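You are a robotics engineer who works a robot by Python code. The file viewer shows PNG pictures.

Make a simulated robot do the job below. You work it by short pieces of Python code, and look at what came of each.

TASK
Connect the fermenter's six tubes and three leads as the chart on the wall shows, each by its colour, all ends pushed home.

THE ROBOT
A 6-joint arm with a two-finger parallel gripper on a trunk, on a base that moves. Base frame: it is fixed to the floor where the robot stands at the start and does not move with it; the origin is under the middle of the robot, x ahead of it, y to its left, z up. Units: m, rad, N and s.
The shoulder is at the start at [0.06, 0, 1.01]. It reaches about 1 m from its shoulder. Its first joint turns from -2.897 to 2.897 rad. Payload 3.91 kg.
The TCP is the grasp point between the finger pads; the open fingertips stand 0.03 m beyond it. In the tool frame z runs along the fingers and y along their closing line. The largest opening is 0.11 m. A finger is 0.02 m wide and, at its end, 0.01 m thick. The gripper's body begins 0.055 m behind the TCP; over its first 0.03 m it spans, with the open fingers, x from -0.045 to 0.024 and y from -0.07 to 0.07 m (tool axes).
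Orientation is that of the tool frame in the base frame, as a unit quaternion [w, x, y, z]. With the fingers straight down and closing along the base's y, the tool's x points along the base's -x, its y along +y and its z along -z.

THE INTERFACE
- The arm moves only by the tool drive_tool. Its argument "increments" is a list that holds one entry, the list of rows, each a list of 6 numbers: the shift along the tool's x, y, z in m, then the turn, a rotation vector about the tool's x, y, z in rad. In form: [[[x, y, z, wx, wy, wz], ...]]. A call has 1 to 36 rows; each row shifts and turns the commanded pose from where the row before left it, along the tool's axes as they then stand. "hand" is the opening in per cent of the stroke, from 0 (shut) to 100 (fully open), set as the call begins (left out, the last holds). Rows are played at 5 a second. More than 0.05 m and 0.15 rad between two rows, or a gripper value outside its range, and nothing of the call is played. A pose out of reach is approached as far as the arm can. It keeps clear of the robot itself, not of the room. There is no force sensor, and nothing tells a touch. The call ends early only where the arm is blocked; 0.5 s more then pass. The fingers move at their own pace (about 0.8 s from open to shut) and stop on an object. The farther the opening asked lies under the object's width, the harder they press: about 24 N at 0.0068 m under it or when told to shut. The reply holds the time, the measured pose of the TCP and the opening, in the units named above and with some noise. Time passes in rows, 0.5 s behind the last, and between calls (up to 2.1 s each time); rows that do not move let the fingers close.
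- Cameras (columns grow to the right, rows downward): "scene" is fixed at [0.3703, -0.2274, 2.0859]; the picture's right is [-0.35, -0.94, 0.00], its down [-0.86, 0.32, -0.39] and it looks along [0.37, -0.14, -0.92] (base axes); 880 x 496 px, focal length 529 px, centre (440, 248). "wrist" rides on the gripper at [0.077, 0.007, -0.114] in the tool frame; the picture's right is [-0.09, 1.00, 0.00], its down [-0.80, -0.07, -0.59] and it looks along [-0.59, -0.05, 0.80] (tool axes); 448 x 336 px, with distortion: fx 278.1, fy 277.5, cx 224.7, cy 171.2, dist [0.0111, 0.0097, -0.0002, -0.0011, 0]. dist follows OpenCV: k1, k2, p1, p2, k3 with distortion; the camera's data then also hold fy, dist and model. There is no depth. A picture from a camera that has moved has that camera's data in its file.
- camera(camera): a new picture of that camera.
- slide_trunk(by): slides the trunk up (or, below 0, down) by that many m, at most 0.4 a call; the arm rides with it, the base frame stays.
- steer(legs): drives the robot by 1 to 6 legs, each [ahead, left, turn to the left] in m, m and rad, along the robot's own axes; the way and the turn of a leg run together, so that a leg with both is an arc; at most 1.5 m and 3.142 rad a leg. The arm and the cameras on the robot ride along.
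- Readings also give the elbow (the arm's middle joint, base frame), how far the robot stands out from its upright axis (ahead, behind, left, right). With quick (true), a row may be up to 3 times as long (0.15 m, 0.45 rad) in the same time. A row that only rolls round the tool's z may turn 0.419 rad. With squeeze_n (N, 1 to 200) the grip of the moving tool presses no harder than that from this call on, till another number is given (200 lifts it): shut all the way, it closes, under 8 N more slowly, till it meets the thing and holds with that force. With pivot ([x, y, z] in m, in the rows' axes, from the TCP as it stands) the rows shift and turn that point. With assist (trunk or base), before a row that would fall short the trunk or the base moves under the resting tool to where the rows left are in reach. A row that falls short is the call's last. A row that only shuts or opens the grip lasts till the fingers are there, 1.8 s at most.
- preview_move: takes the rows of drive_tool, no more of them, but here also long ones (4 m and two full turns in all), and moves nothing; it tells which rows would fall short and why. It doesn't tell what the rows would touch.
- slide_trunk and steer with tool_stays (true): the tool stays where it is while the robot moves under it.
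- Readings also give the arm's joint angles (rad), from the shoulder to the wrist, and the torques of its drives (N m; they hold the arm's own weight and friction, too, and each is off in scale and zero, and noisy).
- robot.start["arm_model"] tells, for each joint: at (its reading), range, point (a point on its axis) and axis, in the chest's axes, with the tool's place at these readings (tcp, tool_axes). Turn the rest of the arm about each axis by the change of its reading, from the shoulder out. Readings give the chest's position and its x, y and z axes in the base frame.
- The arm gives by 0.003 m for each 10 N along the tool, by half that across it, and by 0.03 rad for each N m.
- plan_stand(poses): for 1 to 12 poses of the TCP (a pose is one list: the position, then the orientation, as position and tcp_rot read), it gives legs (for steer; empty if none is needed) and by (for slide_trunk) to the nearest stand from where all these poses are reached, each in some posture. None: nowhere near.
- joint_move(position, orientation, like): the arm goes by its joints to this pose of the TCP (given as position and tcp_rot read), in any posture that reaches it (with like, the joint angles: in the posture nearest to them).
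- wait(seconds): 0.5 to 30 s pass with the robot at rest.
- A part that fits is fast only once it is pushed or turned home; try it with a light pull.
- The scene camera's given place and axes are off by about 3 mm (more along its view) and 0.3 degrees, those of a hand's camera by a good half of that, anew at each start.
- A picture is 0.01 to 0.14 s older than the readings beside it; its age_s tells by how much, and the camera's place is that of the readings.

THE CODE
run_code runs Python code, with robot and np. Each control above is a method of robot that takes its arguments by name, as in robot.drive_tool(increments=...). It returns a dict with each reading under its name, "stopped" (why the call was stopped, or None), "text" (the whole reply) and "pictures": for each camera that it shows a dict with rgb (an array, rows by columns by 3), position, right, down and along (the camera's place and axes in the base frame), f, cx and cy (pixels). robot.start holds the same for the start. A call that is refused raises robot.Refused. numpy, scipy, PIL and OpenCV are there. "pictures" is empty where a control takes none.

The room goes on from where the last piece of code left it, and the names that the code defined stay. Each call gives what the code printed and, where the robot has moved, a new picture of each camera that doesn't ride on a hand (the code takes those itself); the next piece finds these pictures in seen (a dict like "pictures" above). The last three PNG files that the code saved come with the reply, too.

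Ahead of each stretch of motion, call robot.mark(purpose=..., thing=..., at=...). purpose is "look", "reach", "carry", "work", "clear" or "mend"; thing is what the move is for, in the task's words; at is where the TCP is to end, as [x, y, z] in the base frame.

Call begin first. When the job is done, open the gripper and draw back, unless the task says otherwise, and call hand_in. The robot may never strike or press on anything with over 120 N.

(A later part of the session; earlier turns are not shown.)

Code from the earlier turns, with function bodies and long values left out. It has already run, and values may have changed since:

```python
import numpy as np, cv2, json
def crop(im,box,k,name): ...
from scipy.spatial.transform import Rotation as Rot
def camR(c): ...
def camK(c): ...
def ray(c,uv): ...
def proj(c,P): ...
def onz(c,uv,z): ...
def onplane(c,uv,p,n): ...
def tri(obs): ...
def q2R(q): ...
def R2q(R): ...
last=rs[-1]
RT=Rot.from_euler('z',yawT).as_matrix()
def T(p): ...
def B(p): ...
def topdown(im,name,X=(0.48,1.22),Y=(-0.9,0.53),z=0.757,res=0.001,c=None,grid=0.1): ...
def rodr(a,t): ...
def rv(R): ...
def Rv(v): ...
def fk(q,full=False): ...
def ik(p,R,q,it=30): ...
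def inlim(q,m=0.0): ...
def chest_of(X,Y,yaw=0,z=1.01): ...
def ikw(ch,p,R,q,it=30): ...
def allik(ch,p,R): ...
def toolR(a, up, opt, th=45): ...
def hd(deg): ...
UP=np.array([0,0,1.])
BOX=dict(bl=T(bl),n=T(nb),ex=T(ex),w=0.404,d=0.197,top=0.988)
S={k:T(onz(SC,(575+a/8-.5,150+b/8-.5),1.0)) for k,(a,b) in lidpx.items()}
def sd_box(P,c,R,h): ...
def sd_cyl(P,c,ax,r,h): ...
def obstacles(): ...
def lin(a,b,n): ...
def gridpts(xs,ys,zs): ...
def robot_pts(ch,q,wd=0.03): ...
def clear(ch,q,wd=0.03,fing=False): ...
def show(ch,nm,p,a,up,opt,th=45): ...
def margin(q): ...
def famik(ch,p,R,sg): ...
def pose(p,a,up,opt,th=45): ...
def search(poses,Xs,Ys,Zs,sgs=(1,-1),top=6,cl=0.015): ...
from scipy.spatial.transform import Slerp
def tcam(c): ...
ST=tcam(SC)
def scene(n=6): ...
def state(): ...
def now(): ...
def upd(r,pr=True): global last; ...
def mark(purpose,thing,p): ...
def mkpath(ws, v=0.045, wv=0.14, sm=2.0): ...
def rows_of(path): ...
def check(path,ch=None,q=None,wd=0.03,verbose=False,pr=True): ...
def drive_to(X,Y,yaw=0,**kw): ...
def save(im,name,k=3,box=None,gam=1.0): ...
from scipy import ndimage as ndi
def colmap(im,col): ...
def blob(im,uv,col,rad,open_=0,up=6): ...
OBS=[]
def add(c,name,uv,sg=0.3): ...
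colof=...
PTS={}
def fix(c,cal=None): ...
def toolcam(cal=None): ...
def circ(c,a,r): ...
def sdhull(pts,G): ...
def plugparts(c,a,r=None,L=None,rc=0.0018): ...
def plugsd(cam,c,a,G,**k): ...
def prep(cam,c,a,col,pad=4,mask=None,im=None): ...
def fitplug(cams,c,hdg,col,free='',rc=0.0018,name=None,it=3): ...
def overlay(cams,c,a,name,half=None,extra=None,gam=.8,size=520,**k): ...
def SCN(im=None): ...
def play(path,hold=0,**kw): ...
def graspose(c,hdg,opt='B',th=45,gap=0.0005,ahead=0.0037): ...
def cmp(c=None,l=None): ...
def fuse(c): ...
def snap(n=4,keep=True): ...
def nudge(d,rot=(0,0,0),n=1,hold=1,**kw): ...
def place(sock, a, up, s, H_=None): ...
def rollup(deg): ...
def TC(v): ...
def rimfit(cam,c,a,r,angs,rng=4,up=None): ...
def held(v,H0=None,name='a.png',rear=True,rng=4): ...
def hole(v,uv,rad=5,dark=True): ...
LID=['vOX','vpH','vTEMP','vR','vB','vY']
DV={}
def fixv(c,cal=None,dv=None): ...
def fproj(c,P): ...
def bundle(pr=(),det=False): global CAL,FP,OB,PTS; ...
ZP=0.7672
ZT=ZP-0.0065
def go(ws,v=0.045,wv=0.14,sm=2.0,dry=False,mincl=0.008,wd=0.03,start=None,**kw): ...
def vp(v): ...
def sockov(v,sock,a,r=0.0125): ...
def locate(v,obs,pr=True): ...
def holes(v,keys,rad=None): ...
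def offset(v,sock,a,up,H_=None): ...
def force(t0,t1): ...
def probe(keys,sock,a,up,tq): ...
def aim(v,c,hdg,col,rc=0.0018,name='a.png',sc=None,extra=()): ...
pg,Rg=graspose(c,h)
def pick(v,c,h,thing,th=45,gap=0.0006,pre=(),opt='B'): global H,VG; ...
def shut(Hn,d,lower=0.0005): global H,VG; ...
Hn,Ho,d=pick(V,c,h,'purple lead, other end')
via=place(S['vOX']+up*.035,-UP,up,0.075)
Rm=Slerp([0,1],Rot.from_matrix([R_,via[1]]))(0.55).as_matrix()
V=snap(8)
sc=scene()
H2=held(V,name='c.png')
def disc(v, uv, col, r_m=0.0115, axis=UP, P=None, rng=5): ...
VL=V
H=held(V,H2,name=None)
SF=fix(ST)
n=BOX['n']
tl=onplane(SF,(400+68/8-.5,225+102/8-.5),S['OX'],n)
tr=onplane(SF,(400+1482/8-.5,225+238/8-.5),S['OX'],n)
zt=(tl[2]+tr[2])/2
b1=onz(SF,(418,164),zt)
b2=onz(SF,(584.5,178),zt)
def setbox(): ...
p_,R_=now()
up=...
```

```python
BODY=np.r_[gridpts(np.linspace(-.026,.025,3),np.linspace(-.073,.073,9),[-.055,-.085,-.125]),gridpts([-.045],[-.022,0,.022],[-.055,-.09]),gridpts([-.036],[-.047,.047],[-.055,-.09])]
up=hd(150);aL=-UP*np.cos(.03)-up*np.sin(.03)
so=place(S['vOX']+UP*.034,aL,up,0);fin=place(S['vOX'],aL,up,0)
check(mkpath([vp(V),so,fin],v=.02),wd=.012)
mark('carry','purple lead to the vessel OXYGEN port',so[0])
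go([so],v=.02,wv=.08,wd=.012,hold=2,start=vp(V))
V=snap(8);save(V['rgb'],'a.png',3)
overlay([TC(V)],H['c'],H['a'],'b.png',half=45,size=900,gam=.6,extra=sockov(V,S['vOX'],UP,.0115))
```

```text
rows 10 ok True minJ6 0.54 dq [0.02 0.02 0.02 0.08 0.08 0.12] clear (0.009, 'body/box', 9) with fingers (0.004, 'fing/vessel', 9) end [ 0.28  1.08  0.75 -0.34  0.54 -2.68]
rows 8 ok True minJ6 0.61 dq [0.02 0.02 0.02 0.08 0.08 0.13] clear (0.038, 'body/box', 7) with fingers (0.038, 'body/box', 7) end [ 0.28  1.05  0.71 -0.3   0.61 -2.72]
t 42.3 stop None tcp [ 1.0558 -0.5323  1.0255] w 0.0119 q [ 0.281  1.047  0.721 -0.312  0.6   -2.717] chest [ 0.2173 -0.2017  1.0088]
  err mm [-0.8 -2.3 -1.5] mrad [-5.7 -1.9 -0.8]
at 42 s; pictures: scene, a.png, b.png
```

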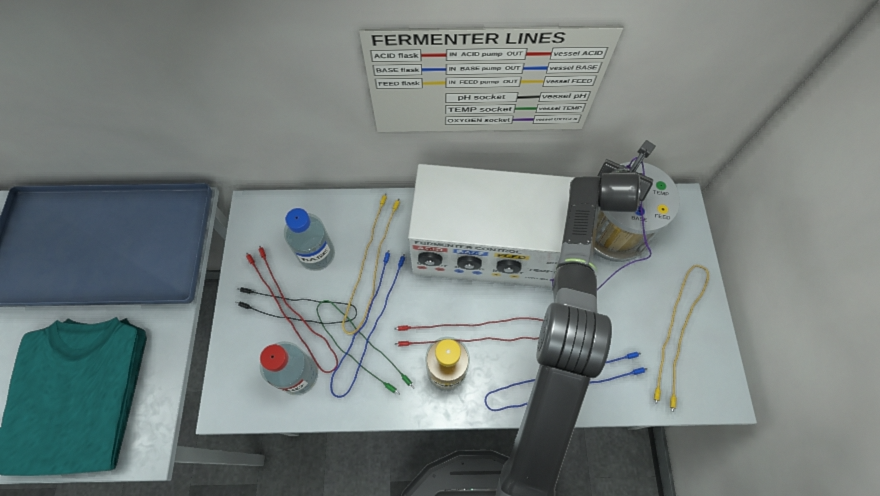

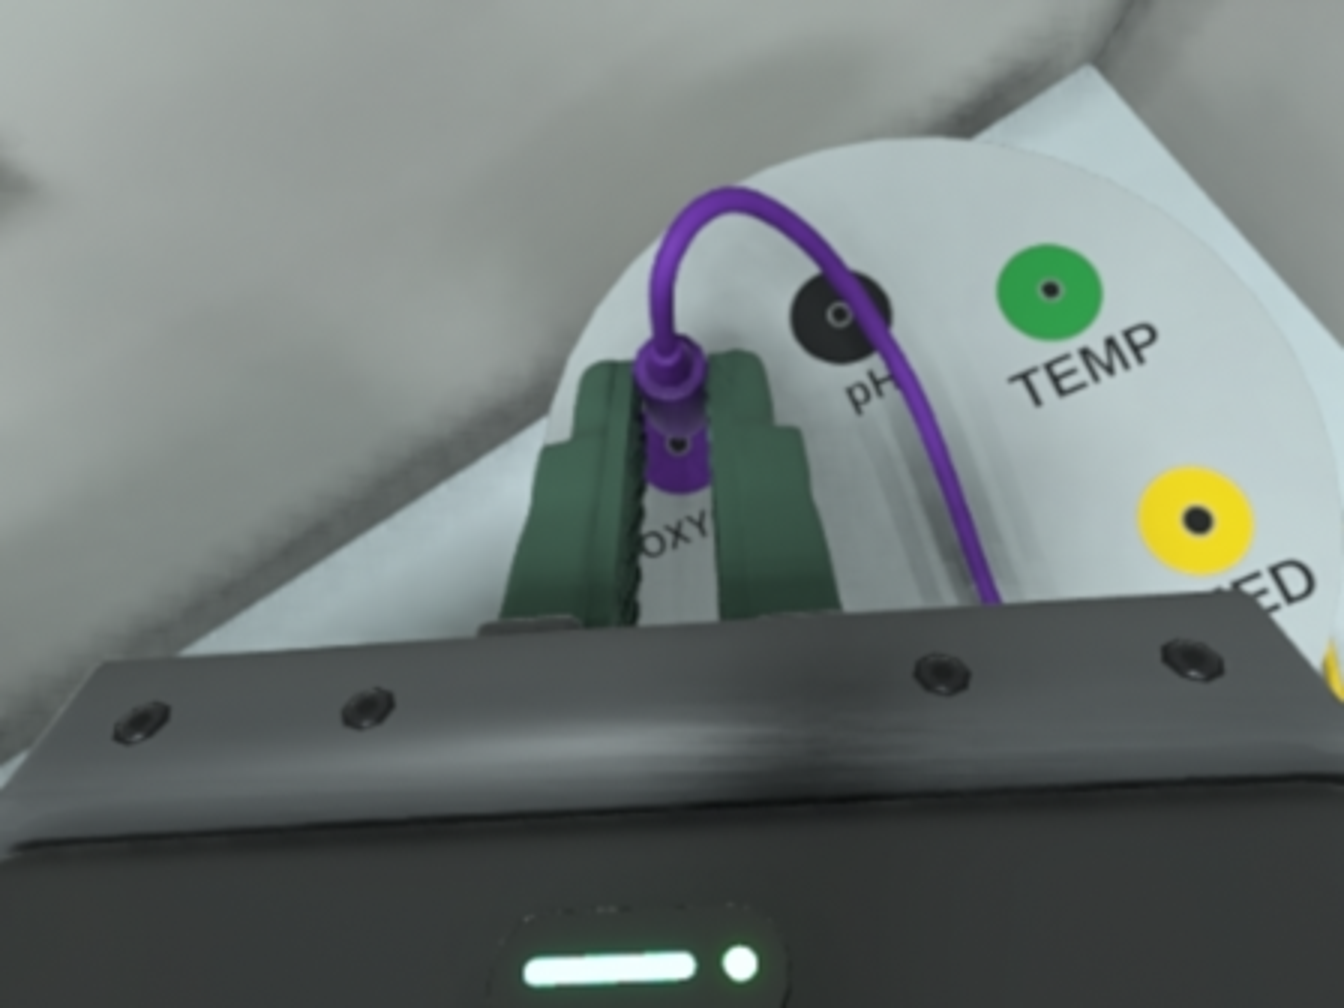

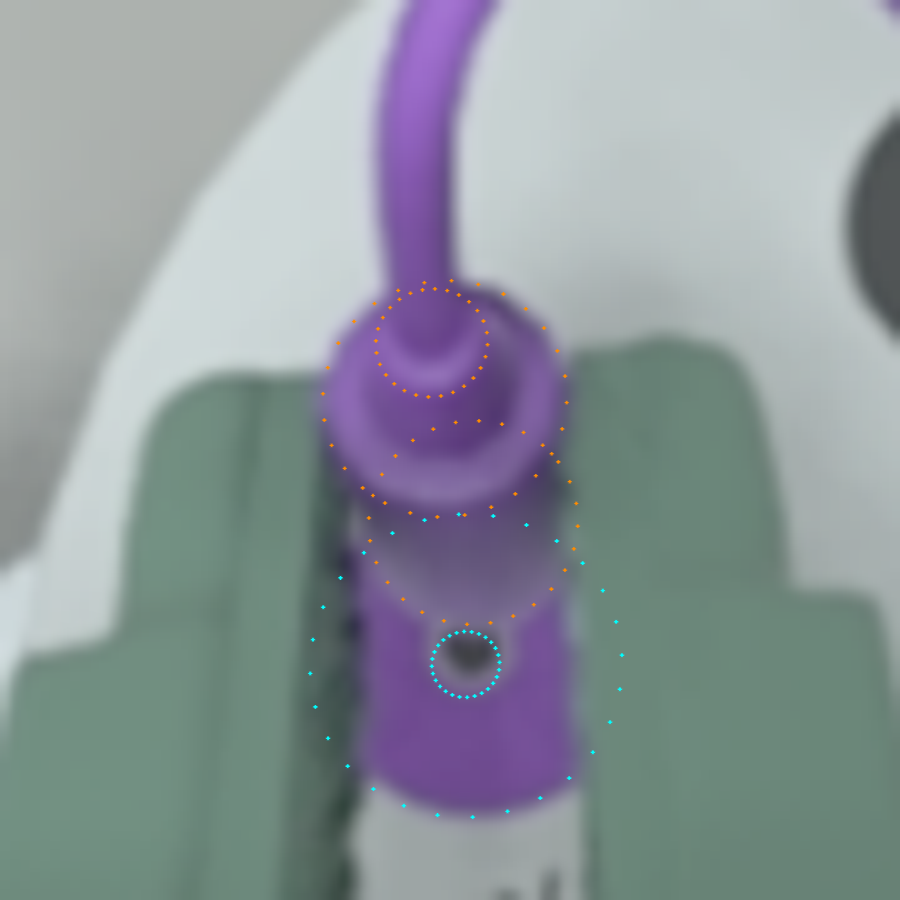

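```python
ob=holes(V,['vTEMP','vY'])+[('vOX',hole(V,np.array((678,443.5))/3-.33,4)),('vpH',hole(V,np.array((839.5,314))/3-.33,3))];print(ob)
for k,u in ob: add(V,k,u,.18)
bundle(['vOX']);H=held(VL,H,name=None)
gap,off=offset(V,S['vOX'],-UP,up)
mark('work','purple lead into the vessel OXYGEN port',place(S['vOX'],aL,up,0)[0])
nudge(-UP*(gap-0.017)-off,n=3,hold=2)
V=snap(8);locate(V,holes(V,['vTEMP','vY']));gap,off=offset(V,S['vOX'],-UP,up);tq0=last['joint torques']
overlay([TC(V)],H['c'],H['a'],'b.png',half=45,size=600,gam=.6,extra=sockov(V,S['vOX'],UP,.0115))
```

```text
[('vTEMP', array([349.7264,  96.1028])), ('vY', array([398.8617, 173.0044])), ('vOX', array([225.5757, 147.7639])), ('vpH', array([279.4716, 104.3123]))]
cal [ 0.8 -1.1 -0.4 -1.7 -2.4 -0.2 -1.   0.4 -1.8 -3.   1.5  1.6] cost 18.7 box yaw -6.97 outliers [] last dv [ 0.1  0.3 -0.1 -0.1 -0.1  0.9]
vOX [ 1.0765 -0.5428  0.9613] [0.8 0.6 1.5]
front shift up 0.00 y 0.12 | rear up -0.06 y 0.01 mm
held {'c': array([0.0023, 0.0001, 0.0299]), 'a': array([-0.7024,  0.    ,  0.7118])} angle to z -44.6
gap 32.9 mm | pin tip off: up -0.15 left 2.15 mm | tilt up -1.8 left 0.2 deg
t 43.6 stop None tcp [ 1.0588 -0.531   1.0104] w 0.0119 q [ 0.278  1.065  0.735 -0.332  0.571 -2.693] chest [ 0.2172 -0.2018  1.0088]
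locate [-0.6  0.8 -0.4  0.4  0.4  0.1] res [-0.05  0.04  0.04 -0.01]
gap 17.7 mm | pin tip off: up -0.87 left -0.68 mm | tilt up -1.8 left 0.2 deg
at 44 s; pictures: scene, b.png
```

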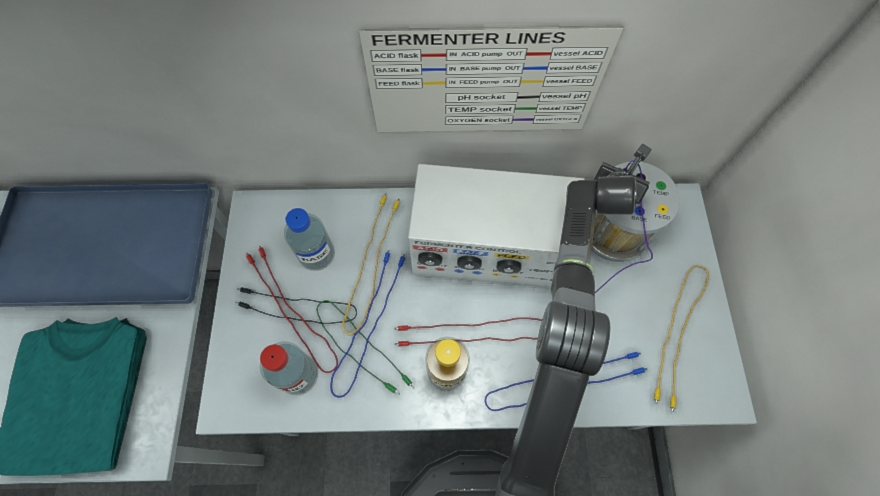

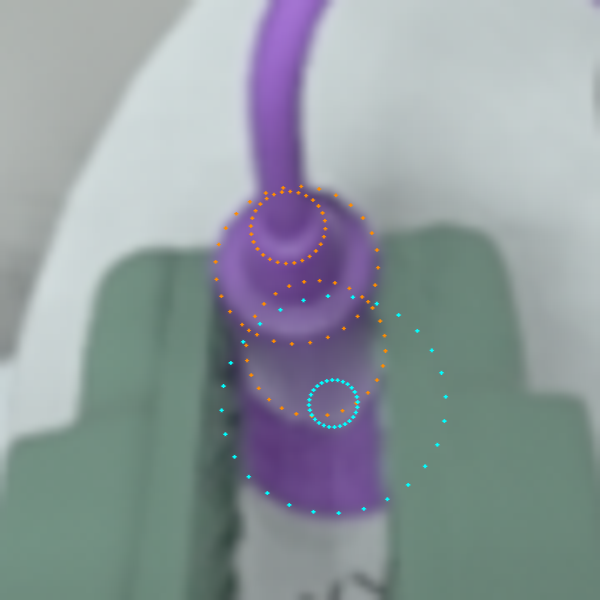

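```python
def relmove(v,target,n=2,hold=2,**kw):
    p,R=vp(v);w_=rv(target[1]@R.T);return play([(p+(target[0]-p)*i/n,Rv(w_*i/n)@R) for i in range(n+1)],hold=hold,**kw)
relmove(V,place(S['vOX'],-UP,up,0.016))
V=snap(8);locate(V,holes(V,['vTEMP','vY']));gap,off=offset(V,S['vOX'],-UP,up);tq0=last['joint torques']
if np.linalg.norm(off)<0.0013:
    nudge(-UP*(gap-0.006)-off,n=3,hold=1);Va,gap=probe(['vTEMP','vY'],S['vOX'],-UP,up,tq0)
    overlay([TC(V),TC(Va)],H['c'],H['a'],'b.png',half=35,size=600,gam=.6,extra=sockov(Va,S['vOX'],UP,.0115))
```

```text
t 44.5 stop None tcp [ 1.0561 -0.5315  1.009 ] w 0.0119 q [ 0.281  1.068  0.709 -0.278  0.618 -2.747] chest [ 0.2172 -0.2018  1.0088]
locate [-0.5  1.   0.3  0.1  0.4  0. ] res [-0.09 -0.04  0.06  0.07]
gap 15.5 mm | pin tip off: up 1.58 left 0.21 mm | tilt up -0.0 left -0.0 deg
at 45 s; pictures: scene
```

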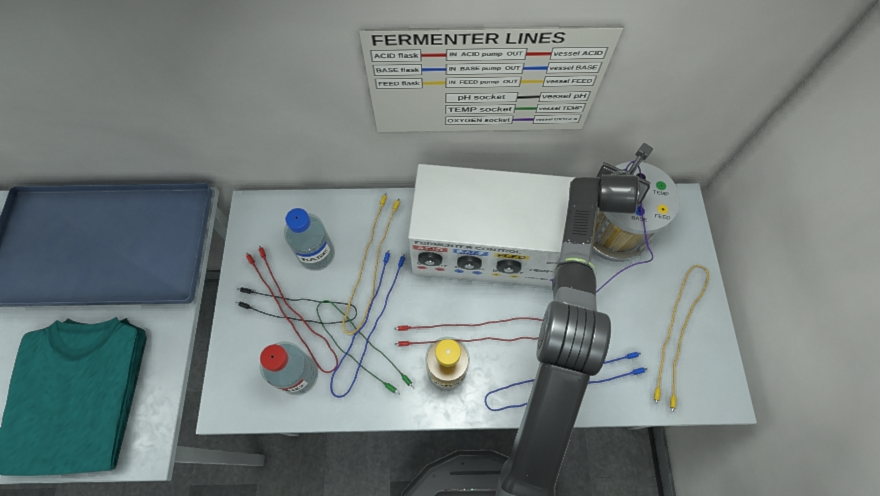

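```python
nudge(-UP*0.001-off*0.8,n=1,hold=2)
V=snap(8);locate(V,holes(V,['vTEMP','vY']));gap,off=offset(V,S['vOX'],-UP,up);tq0=last['joint torques']
if np.linalg.norm(off)<0.0013:
    nudge(-UP*(gap-0.006)-off*.5,n=3,hold=2);Va,gap=probe(['vTEMP','vY'],S['vOX'],-UP,up,tq0)
    overlay([TC(V),TC(Va)],H['c'],H['a'],'b.png',half=35,size=600,gam=.6,extra=sockov(Va,S['vOX'],UP,.0115))
```

```text
t 45.2 stop None tcp [ 1.0577 -0.5315  1.0079] w 0.0119 q [ 0.283  1.072  0.702 -0.278  0.618 -2.749] chest [ 0.2172 -0.2018  1.0088]
locate [-0.7  0.4  0.   0.1  0.2 -0.4] res [-0.01 -0.01  0.01  0.03]
gap 14.6 mm | pin tip off: up 0.22 left 0.33 mm | tilt up -0.0 left -0.0 deg
t 46.3 stop None tcp [ 1.057  -0.5315  0.9997] w 0.0119 q [ 0.281  1.082  0.703 -0.286  0.609 -2.737] chest [ 0.217  -0.202   1.0088]
gap 7.4 mm | pin tip off: up -0.57 left 0.16 mm | tilt up 0.0 left -0.1 deg
   force [-0.4  2.4 -3.6] along 3.6
at 46 s; pictures: scene, b.png
```

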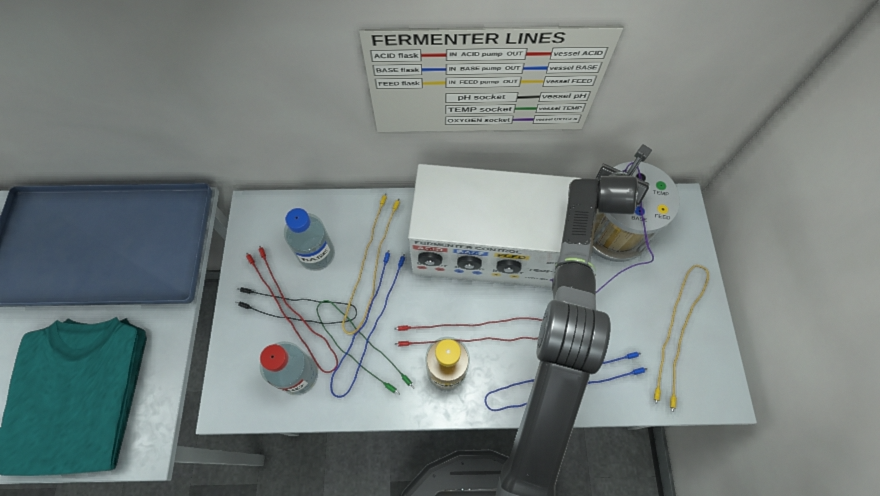

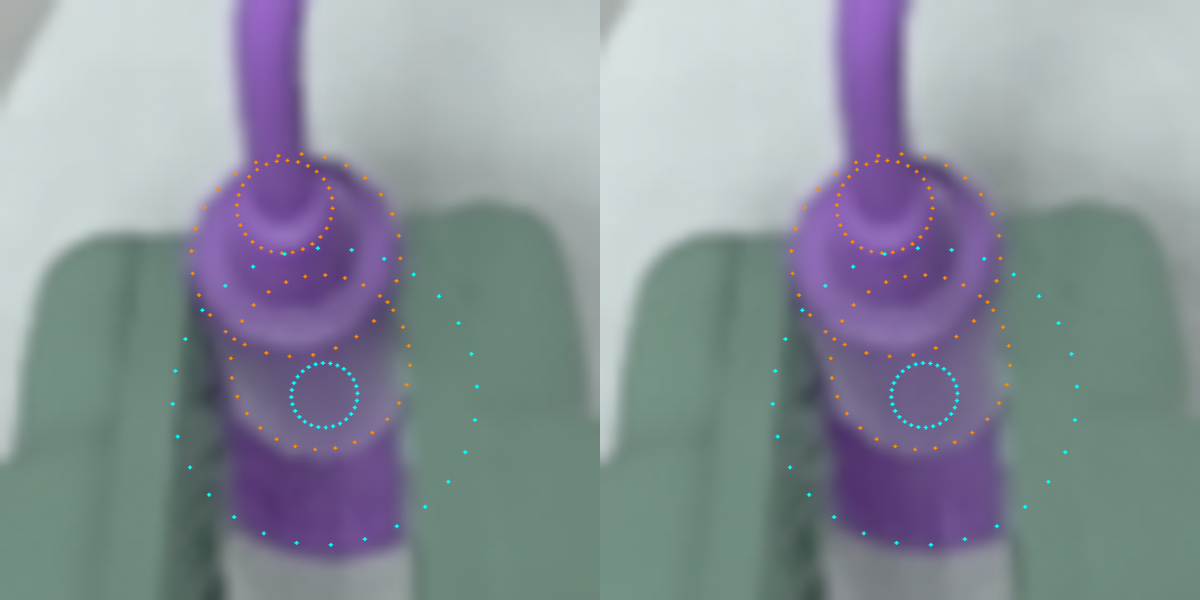

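```python
nudge(-UP*(gap+0.0035),n=3,hold=2);Va,gap=probe(['vTEMP','vY'],S['vOX'],-UP,up,tq0)
if gap<0.0025:
    nudge(UP*0.0075,n=2,hold=2);Vb,gap=probe(['vTEMP','vY'],S['vOX'],-UP,up,tq0)
    overlay([TC(Va),TC(Vb)],H['c'],H['a'],'b.png',half=35,size=600,gam=.6,extra=sockov(Va,S['vOX'],UP,.0115))
```

```text
t 47.4 stop None tcp [ 1.0582 -0.5326  0.9939] w 0.0119 q [ 0.283  1.089  0.714 -0.293  0.586 -2.728] chest [ 0.2167 -0.2003  1.0103]
gap 1.0 mm | pin tip off: up -0.58 left 0.07 mm | tilt up -0.3 left -0.2 deg
   force [ 0.4  1.3 -9.6] along 9.6
t 48.3 stop None tcp [ 1.0587 -0.5328  0.9943] w 0.0119 q [ 0.283  1.089  0.7   -0.274  0.614 -2.747] chest [ 0.2191 -0.2017  1.0098]
gap 1.1 mm | pin tip off: up -0.36 left 0.01 mm | tilt up 0.6 left -0.2 deg
   force [ 1.1 -0.2  5.3] along -5.3
at 48 s; pictures: scene, b.png
```

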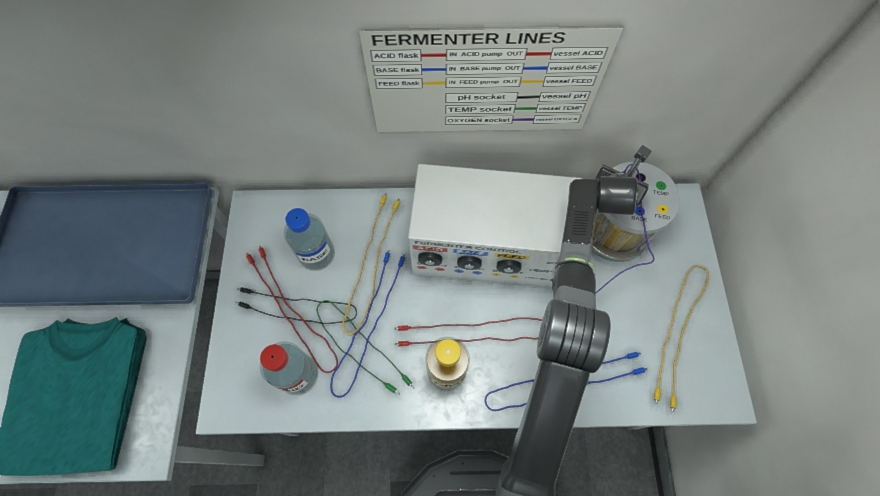

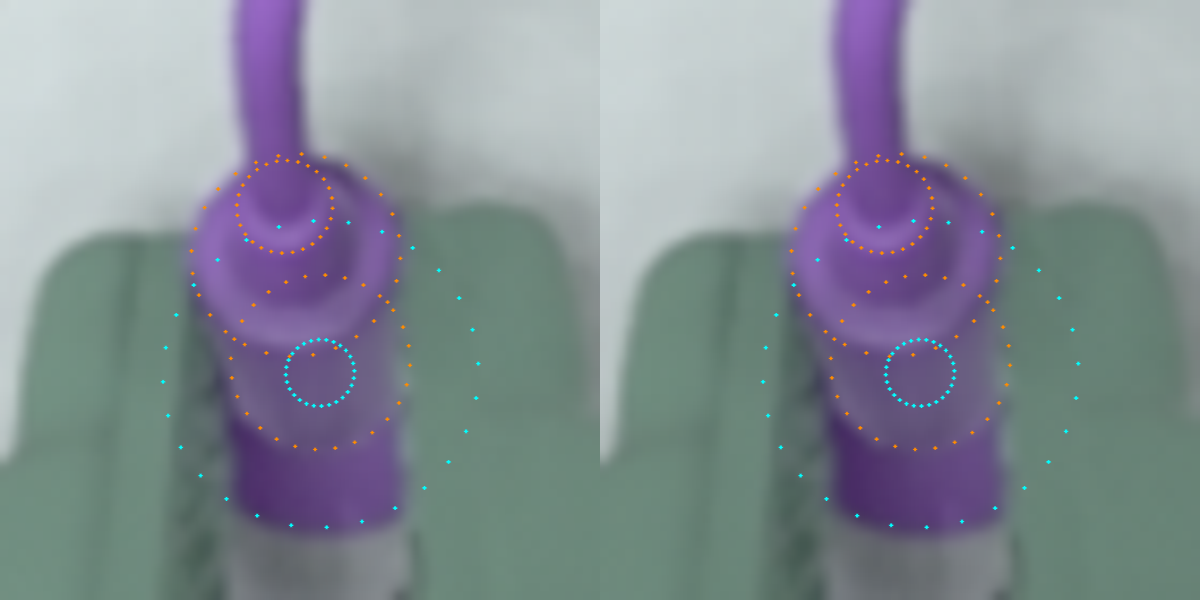

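```python
nudge(-UP*0.011,n=3,hold=2);Vc,gap=probe(['vTEMP','vY'],S['vOX'],-UP,up,tq0)
nudge(UP*0.0125,n=3,hold=2);Vd,gap=probe(['vTEMP','vY'],S['vOX'],-UP,up,tq0)
for v in (Va,Vb,Vc,Vd): print(holes(v,['vTEMP','vY']))
overlay([TC(Vc),TC(Vd)],H['c'],H['a'],'b.png',half=35,size=600,gam=.6,extra=sockov(Va,S['vOX'],UP,.0115))
```

```text
t 49.4 stop None tcp [ 1.0581 -0.5325  0.9936] w 0.0119 q [ 0.283  1.089  0.717 -0.295  0.579 -2.726] chest [ 0.2164 -0.2009  1.0103]
gap 0.8 mm | pin tip off: up -0.58 left 0.09 mm | tilt up -0.5 left -0.2 deg
   force [  1.4   0.5 -10.7] along 10.7
t 50.5 stop None tcp [ 1.0575 -0.5339  0.994 ] w 0.0119 q [ 0.283  1.091  0.693 -0.272  0.625 -2.749] chest [ 0.2188 -0.2025  1.0093]
gap 0.8 mm | pin tip off: up -0.38 left 0.19 mm | tilt up 1.0 left -0.1 deg
   force [ 4.7 -0.5  6.1] along -6.1
[('vTEMP', array([374.2665,  73.9619])), ('vY', array([433.2939, 165.969 ]))]
[('vTEMP', array([374.7952,  73.7318])), ('vY', array([432.7869, 166.2365]))]
[('vTEMP', array([374.4536,  73.9341])), ('vY', array([433.847 , 165.9914]))]
[('vTEMP', array([374.8675,  73.3311])), ('vY', array([432.6897, 166.035 ]))]
at 51 s; pictures: scene, b.png
```

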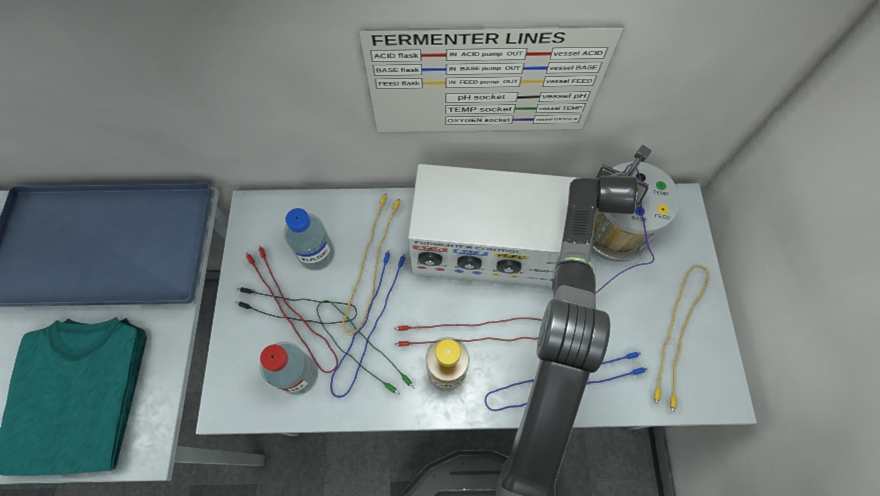

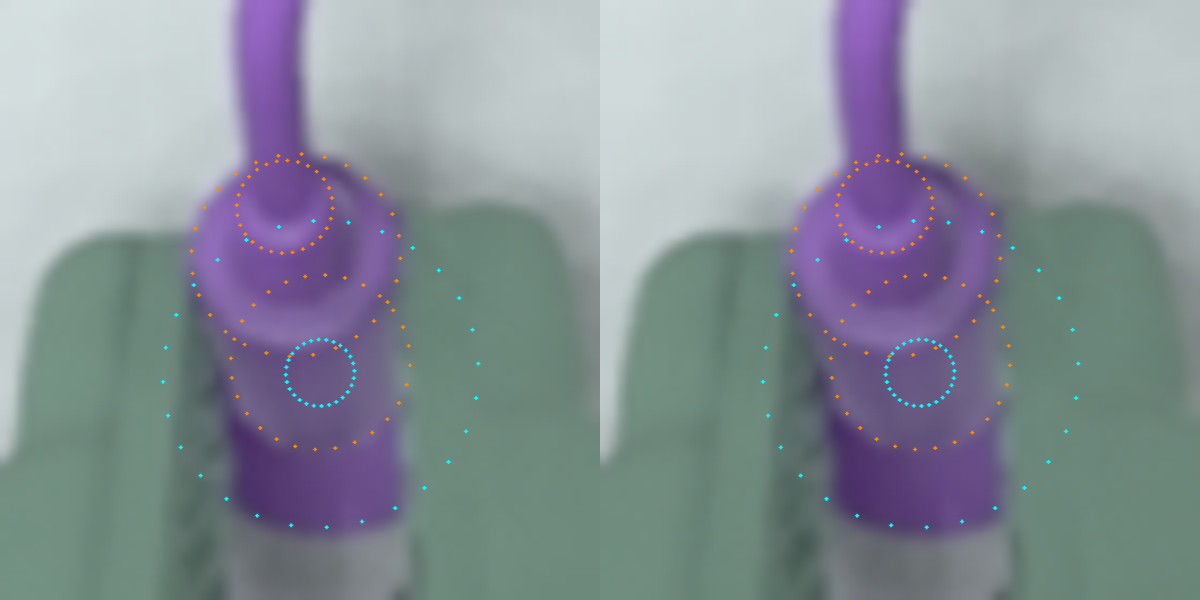

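```python
def letgo(thing,a,pre=0.003,back=0.06,lift=0.015,hand=25,extra=None):
    p_,R_=now();end=p_-back*R_[:,2]-a*lift;mark('clear',thing,end)
    nudge(a*pre,n=1,hold=1,hand=hand)
    p_,R_=now();return go([(end,R_,0.025)]+(extra or []),mincl=0.003,hold=1)
letgo('purple lead',-UP,pre=0.004,back=0.07,lift=0.03)
V=snap(8);save(V['rgb'],'a.png',3)
sc=scene();SS=SCN(sc)
g1,hg1=fitplug([SS],np.array([0.637,-0.011,ZP]),-138,'G');g2,hg2=fitplug([SS],np.array([0.619,0.029,ZP]),-125,'G')
for g,h in ((g1,hg1),(g2,hg2)):
    pg,Rg=graspose(g,h);print('--')
    for Y in (-0.2,-0.1,0,0.1,0.2):
        ch=chest_of(0.217,Y,0,1.01);print(Y,[(q.round(2).tolist(),clear(ch,q)) for q in allik(ch,pg,Rg)])
```

```text
t 51.3 stop None tcp [ 1.0575 -0.5333  0.9939] w 0.0271 q [ 0.281  1.089  0.705 -0.288  0.606 -2.735] chest [ 0.2185 -0.2022  1.0095]
rows 6 ok True minJ6 0.61 dq [0.   0.05 0.04 0.   0.01 0.  ] clear (0.017, 'body/box', 0) with fingers (0.011, 'fing/vessel', 0) end [ 0.27  0.9   0.85 -0.29  0.66 -2.74]
t 52.9 stop None tcp [ 1.0169 -0.5073  1.0748] w 0.0271 q [ 0.264  0.901  0.846 -0.29   0.656 -2.73 ] chest [ 0.2178 -0.2027  1.0109]
  err mm [ 1.3  2.  -0.1] mrad [-1.7 -1.   0.2]
plug [ 0.6365 -0.0112  0.7672] hdg -138.4 r,L [0.0065 0.025 ] pitch 0.0 rms 0.135
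plug [0.6185 0.0277 0.7672] hdg -125.4 r,L [0.0065 0.025 ] pitch 0.0 rms 0.123
--
-0.2 []
-0.1 [([-0.27, 1.07, 1.41, 2.82, -1.4, -0.28], (0.035, 'cam/table'))]
0 [([-0.08, 1.03, 1.49, 2.69, -1.32, -0.37], (0.035, 'cam/table')), ([-0.33, 1.05, 1.61, -0.29, 1.24, 2.95], (0.026, 'fore/fR'))]
0.1 [([0.12, 1.02, 1.5, 2.55, -1.26, -0.47], (0.035, 'cam/table')), ([-0.12, 1.04, 1.66, -0.46, 1.16, 2.88], (0.025, 'fore/fR'))]
0.2 [([0.31, 1.03, 1.45, 2.44, -1.23, -0.59], (0.035, 'cam/table')), ([0.1, 1.05, 1.65, -0.62, 1.12, 2.79], (0.021, 'fore/fR'))]
--
-0.2 []
-0.1 [([-0.42, 1.05, 1.44, 2.77, -1.37, -0.32], (0.014, 'wrist/fR')), ([-0.67, 1.07, 1.54, -0.21, 1.31, 2.99], (-0.047, 'fore/fR'))]
0 [([-0.23, 1.01, 1.56, 2.63, -1.26, -0.38], (0.014, 'wrist/fR')), ([-0.49, 1.03, 1.7, -0.35, 1.17, 2.94], (-0.048, 'fore/fR'))]
0.1 [([-0.02, 0.99, 1.62, 2.48, -1.17, -0.46], (0.014, 'wrist/fR')), ([-0.27, 1.01, 1.8, -0.54, 1.05, 2.91], (-0.049, 'fore/fR'))]
0.2 [([0.19, 0.98, 1.61, 2.34, -1.11, -0.56], (0.014, 'wrist/fR')), ([-0.02, 1.01, 1.84, -0.75, 0.98, 2.86], (-0.049, 'fore/fR'))]
at 53 s; pictures: scene, a.png
```

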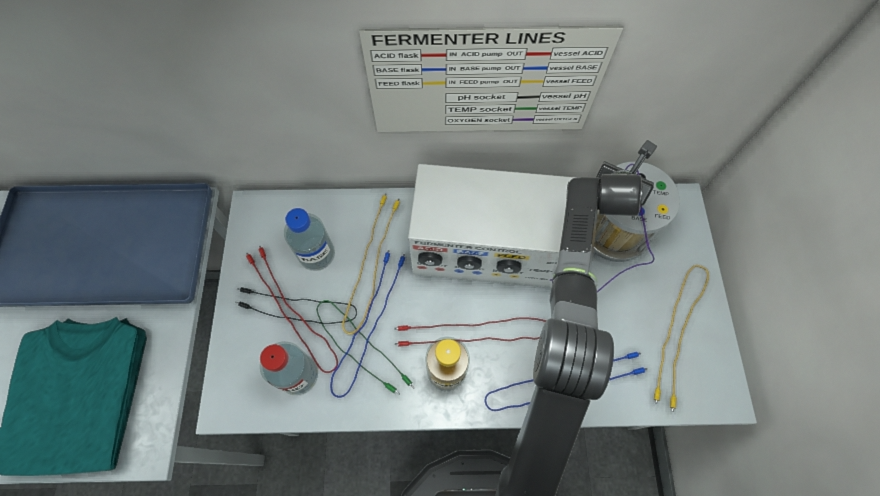

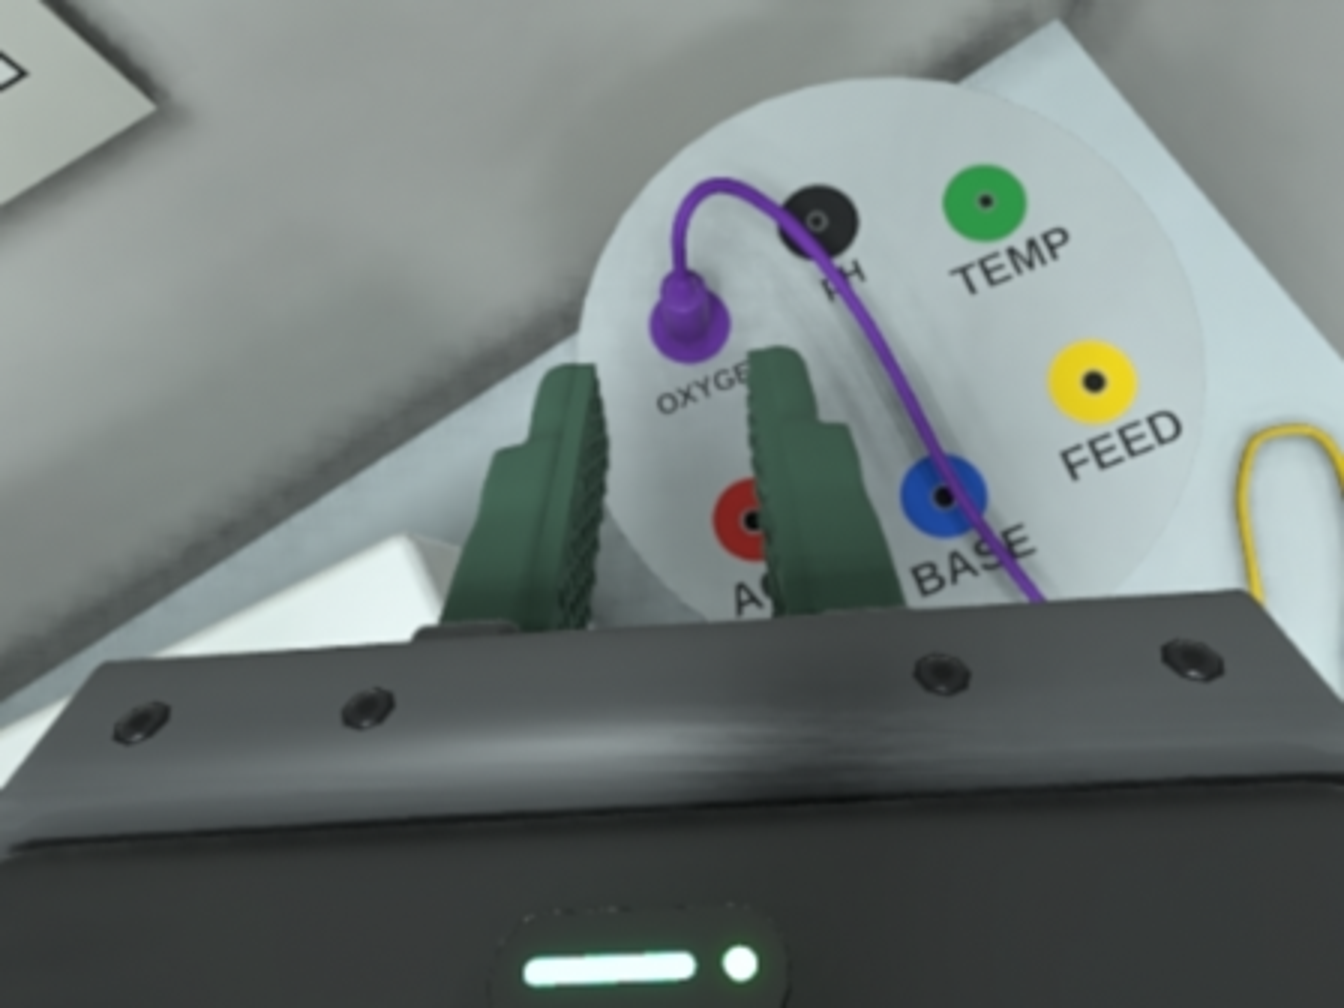

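```python
def q7(q): return [float(q[0]),float(q[1]),0.,float(q[2]),float(q[3]),float(q[4]),float(q[5])]
def jcheck(qb,ch=None,qa=None,wd=.03):
    if ch is None: ch,qa=state()
    cs=[clear(ch,qa+(qb-qa)*t,wd,True)+(round(t,2),) for t in np.linspace(0,1,25)];print('joint path clear',min(cs));return min(cs)[0]
def jmove(p,R,like,mincl=.02):
    ch,q=state();qb,ok=ikw(ch,p,R,like);assert ok and inlim(qb),qb
    assert jcheck(qb)>mincl
    return upd(robot.joint_move(position=B(p).tolist(),orientation=[float(x) for x in R2q(RT@R)],like=q7(qb)))
pg,Rg=graspose(g1,hg1);hov=pg-0.09*Rg[:,2];YB=0.15
ch2=chest_of(0.217,YB,0,1.01);qh,_=ikw(ch2,hov,Rg,[0,1.05,1.65,-.55,1.1,2.83]);top=np.array([hov[0],hov[1],1.09]);qt,_=ikw(ch2,top,Rg,qh);print(qh,qt)
check(mkpath([(top,Rg),(hov,Rg),(pg,Rg)]),ch2,qt)
ch,q=state();dY=YB-ch[0][1];jcheck(qt)
print([clear(chest_of(0.217,y,0,1.01),qt,.03,True) for y in np.linspace(-.2,YB,6)])
```

```text
[-0.0936  0.9639  1.5205 -0.4426  1.358   2.7628] [-0.0934  0.6035  1.3596 -0.448   1.8304  2.5401]
rows 10 ok True minJ6 1.14 dq [0.03 0.07 0.06 0.04 0.1  0.04] clear (0.023, 'fore/fR', 9) with fingers (0.001, 'fing/table', 9) end [-0.01  1.05  1.66 -0.54  1.14  2.83]
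joint path clear (-0.001, 'fing/box', np.float64(0.42))
[(0.11, 'cam/box'), (0.115, 'cam/box'), (0.083, 'fing/fY'), (0.08, 'fing/fY'), (0.092, 'fing/fY'), (0.134, 'fing/fY')]
at 53 s; pictures: none, as the robot has not moved
```

```python
top=np.array([hov[0],hov[1],1.19]);qt,_=ikw(ch2,top,Rg,qt);print(qt);cl=jcheck(qt)
if cl>0.03 and inlim(qt,.01):
    ch,q=state();pt_,Rt_=fk(qt);pt_=ch[0]+ch[1]@pt_;Rt_=ch[1]@Rt_
    mark('reach','green lead',pt_);jmove(pt_,Rt_,qt)
```

```text
[-0.091   0.5295  1.1882 -0.4927  2.0484  2.4188]
joint path clear (0.035, 'fing/box', np.float64(0.25))
at 53 s; pictures: none, as the robot has not moved
```

```python
Rtop=toolR(hd(hg1),UP,'B',22);top=np.array([hov[0]+.02,hov[1]+.02,1.18]);qt,_=ikw(ch2,top,Rtop,qt);print(qt);cl=jcheck(qt)
ok,_,c2=check(mkpath([(top,Rtop),(hov+UP*.08,Rg),(hov,Rg)]),ch2,qt)
if cl>0.03 and inlim(qt,.01) and ok:
    ch,q=state();pt_,Rt_=fk(qt);pt_=ch[0]+ch[1]@pt_;Rt_=ch[1]@Rt_
    mark('reach','green lead',pt_);jmove(pt_,Rt_,qt)
    sc=scene();save(sc,'b.png',6,(520,140,740,340))
    mark('reach','green lead',top);drive_to(0.217,YB)
```

```text
[-0.0576  0.4415  1.1738 -0.2428  1.8263  2.4464]
joint path clear (0.048, 'fing/box', np.float64(0.25))
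rows 10 ok True minJ6 1.36 dq [0.01 0.08 0.07 0.03 0.07 0.05] clear (0.045, 'fore/fR', 9) with fingers (0.045, 'fore/fR', 9) end [-0.09  0.96  1.52 -0.44  1.36  2.76]
joint path clear (0.048, 'fing/box', np.float64(0.25))
t 59.0 stop None tcp [ 0.7185 -0.2912  1.18  ] w 0.0271 q [-0.054  0.443  1.168 -0.246  1.833  2.438] chest [ 0.2168 -0.2016  1.0091]
t 61.4 stop None tcp [0.7197 0.0605 1.1811] w 0.0271 q [-0.054  0.445  1.168 -0.246  1.833  2.436] chest [0.2181 0.1491 1.0109]
at 61 s; pictures: scene, b.png
```

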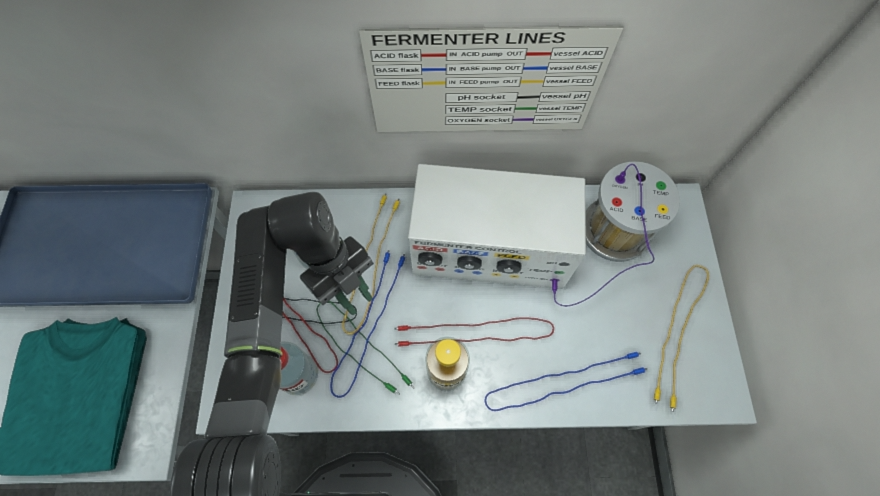

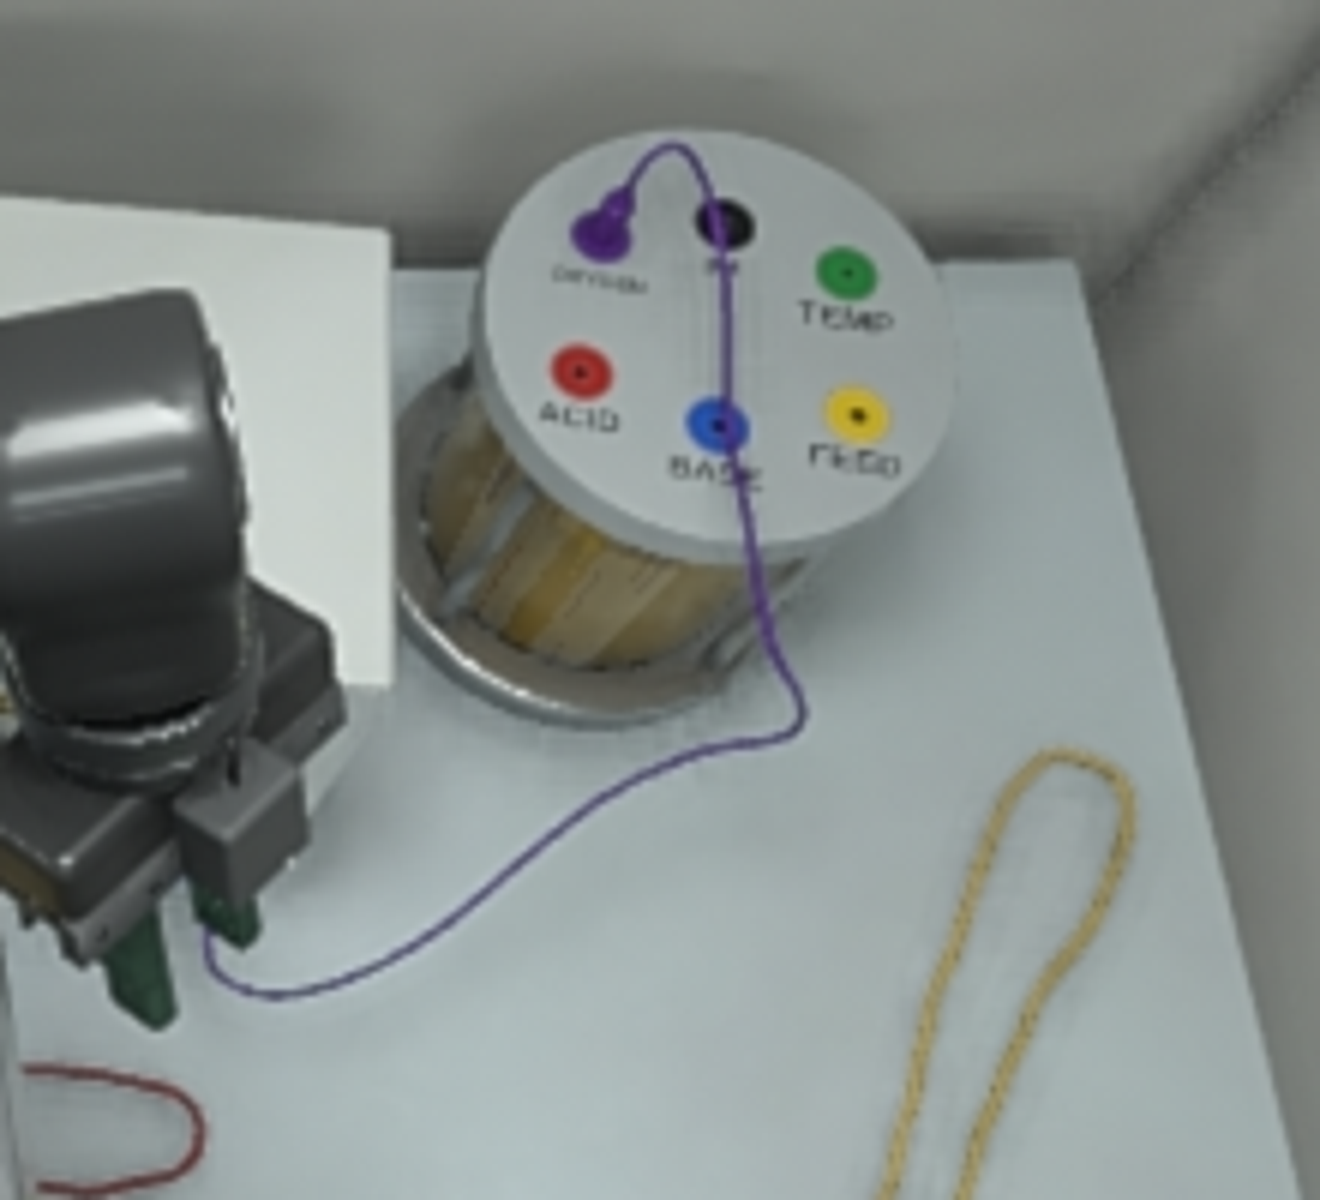

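```python
Vt=snap(6);save(Vt['rgb'],'c.png',2)
mark('reach','green lead',hov)
go([(hov+UP*.08,Rg),(hov,Rg)],hold=2)
V=snap(8);save(V['rgb'],'b.png',2)
c,h=aim(V,g1,hg1,'G',sc=sc)
```

```text
rows 10 ok True minJ6 1.36 dq [0.01 0.08 0.08 0.03 0.07 0.05] clear (0.045, 'fore/fR', 9) with fingers (0.045, 'fore/fR', 9) end [-0.1   0.96  1.52 -0.44  1.36  2.77]
t 64.4 stop None tcp [0.699  0.044  0.8515] w 0.0271 q [-0.098  0.962  1.529 -0.445  1.351  2.766] chest [0.2181 0.1504 1.0091]
  err mm [ 0.9  0.2 -1.4] mrad [-0.4 -0.5  1.5]
plug [ 0.6364 -0.0112  0.7672] hdg -138.3 r,L [0.0065 0.025 ] pitch 0.0 rms 0.135
plug [ 0.6352 -0.012   0.7672] hdg -139.2 r,L [0.0065 0.025 ] pitch 0.0 rms 0.128
locate [ 0.3  0.  -0.5  0.2 -0.3  0.1] res [ 0.01 -0.02]
at 64 s; pictures: scene, c.png, b.png, a.png
```

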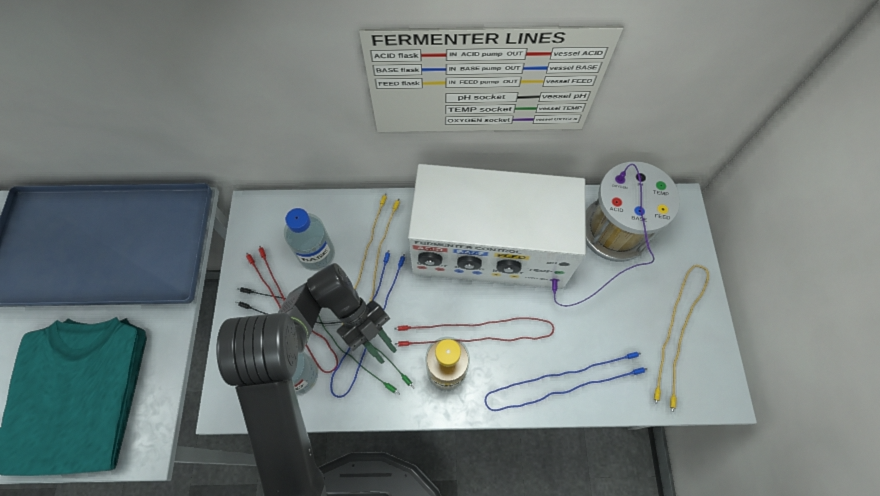

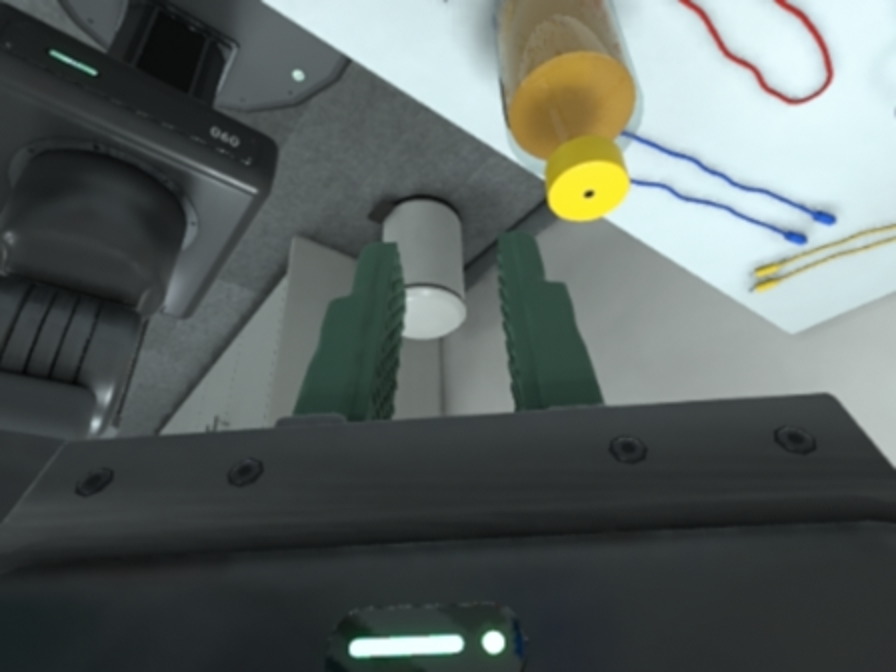

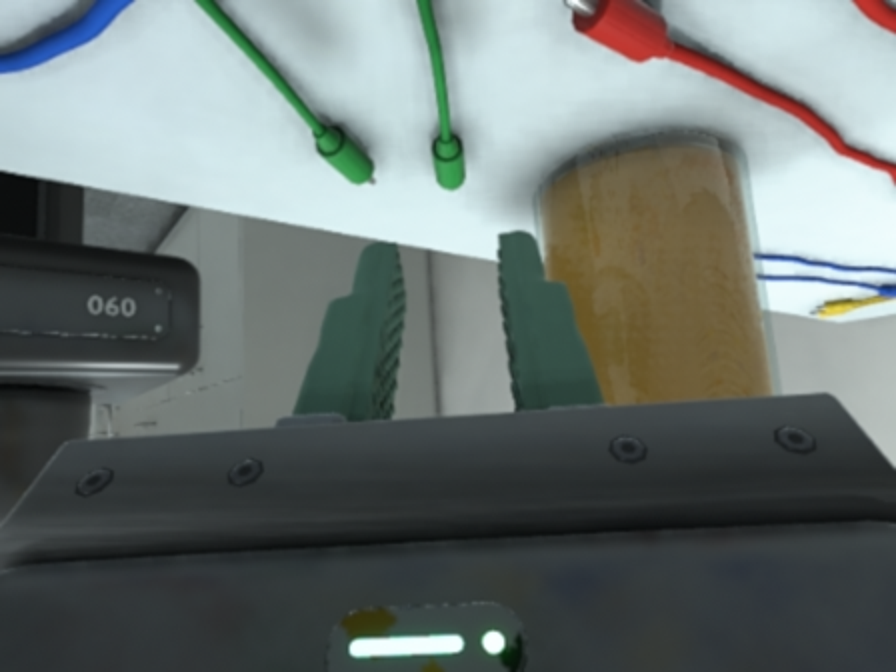

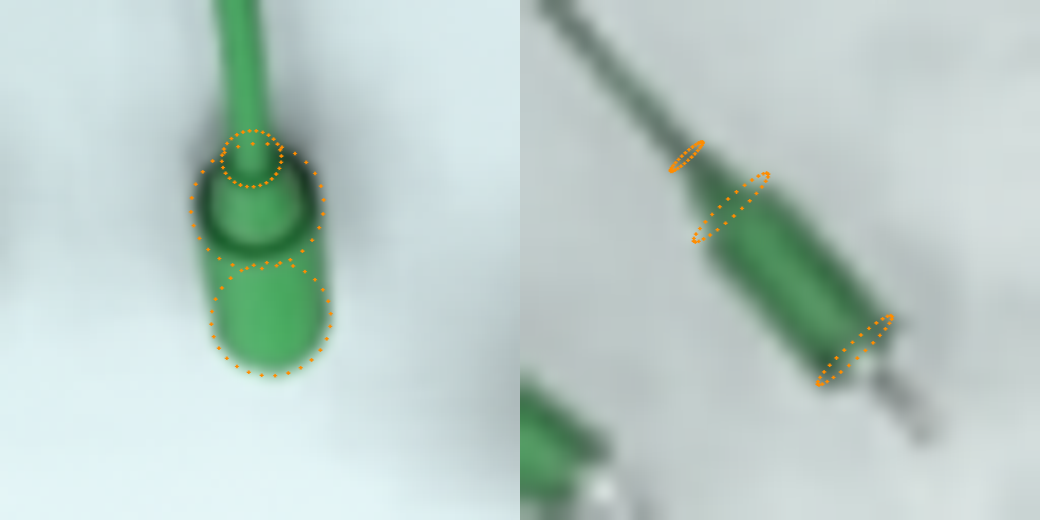

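```python
add(Vt,'fY',hole(Vt,(293.8,96.4),5),.2);bundle(['fY'])
def aim(v,c,hdg,col,rc=0.0018,name='a.png',sc=None,extra=()):
    SS=SCN(sc);c,h1=fitplug([SS],np.r_[c[:2],ZP],hdg,col,rc=rc);c=c+hd(h1)*0.001
    c2,h2=fitplug([fixv(v)],c,h1,col,rc=rc);uv=proj(fixv(v),c2)
    locate(v,[(c,uv)]+list(extra));h=(h1+2*h2)/3
    overlay([fixv(v),SS],c,hd(h),name,rc=rc);return c,h
DV.pop(V['id']);c,h=aim(V,g1,hg1,'G',sc=sc,name='b.png')
Hn,Ho,d=pick(V,c,h,'green lead',gap=0.0)
```

```text
cal [ 0.8 -1.1 -0.4 -1.9 -2.3 -0.1 -0.9  0.3 -1.8 -3.1  1.4  1.7] cost 18.8 box yaw -6.98 outliers [] last dv [ 0.1 -0.1  0.1 -0.1 -0.   0.1]
fY [ 0.6588 -0.1102  0.9813] [0.5 0.6 1.4]
plug [ 0.6364 -0.0112  0.7672] hdg -138.4 r,L [0.0065 0.025 ] pitch 0.0 rms 0.135
plug [ 0.6352 -0.012   0.7672] hdg -139.2 r,L [0.0065 0.025 ] pitch 0.0 rms 0.128
locate [ 0.2 -0.1 -0.2  0.  -0.1  0.1] res [ 0.01 -0.01]
rows 7 ok True minJ6 1.14 dq [0.02 0.02 0.04 0.02 0.06 0.02] clear (0.025, 'fore/fR', 5) with fingers (0.001, 'fing/table', 6) end [-0.01  1.04  1.67 -0.53  1.14  2.84]
t 66.3 stop None tcp [0.6513 0.0018 0.7908] w 0.0271 q [-0.01   1.042  1.665 -0.529  1.145  2.838] chest [0.218  0.1503 1.0091]
  err mm [0.6 0.3 2.1] mrad [-2.   2.3 -5.1]
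front shift up -2.23 y 0.20 | rear up -2.05 y -0.03 mm
held {'c': array([0.0031, 0.0001, 0.0307]), 'a': array([-0.702 ,  0.    ,  0.7122])} angle to z -44.6
plug is off by (mm) [ 0.08 -0.09 -2.14]
at 66 s; pictures: scene, b.png, a.png
```

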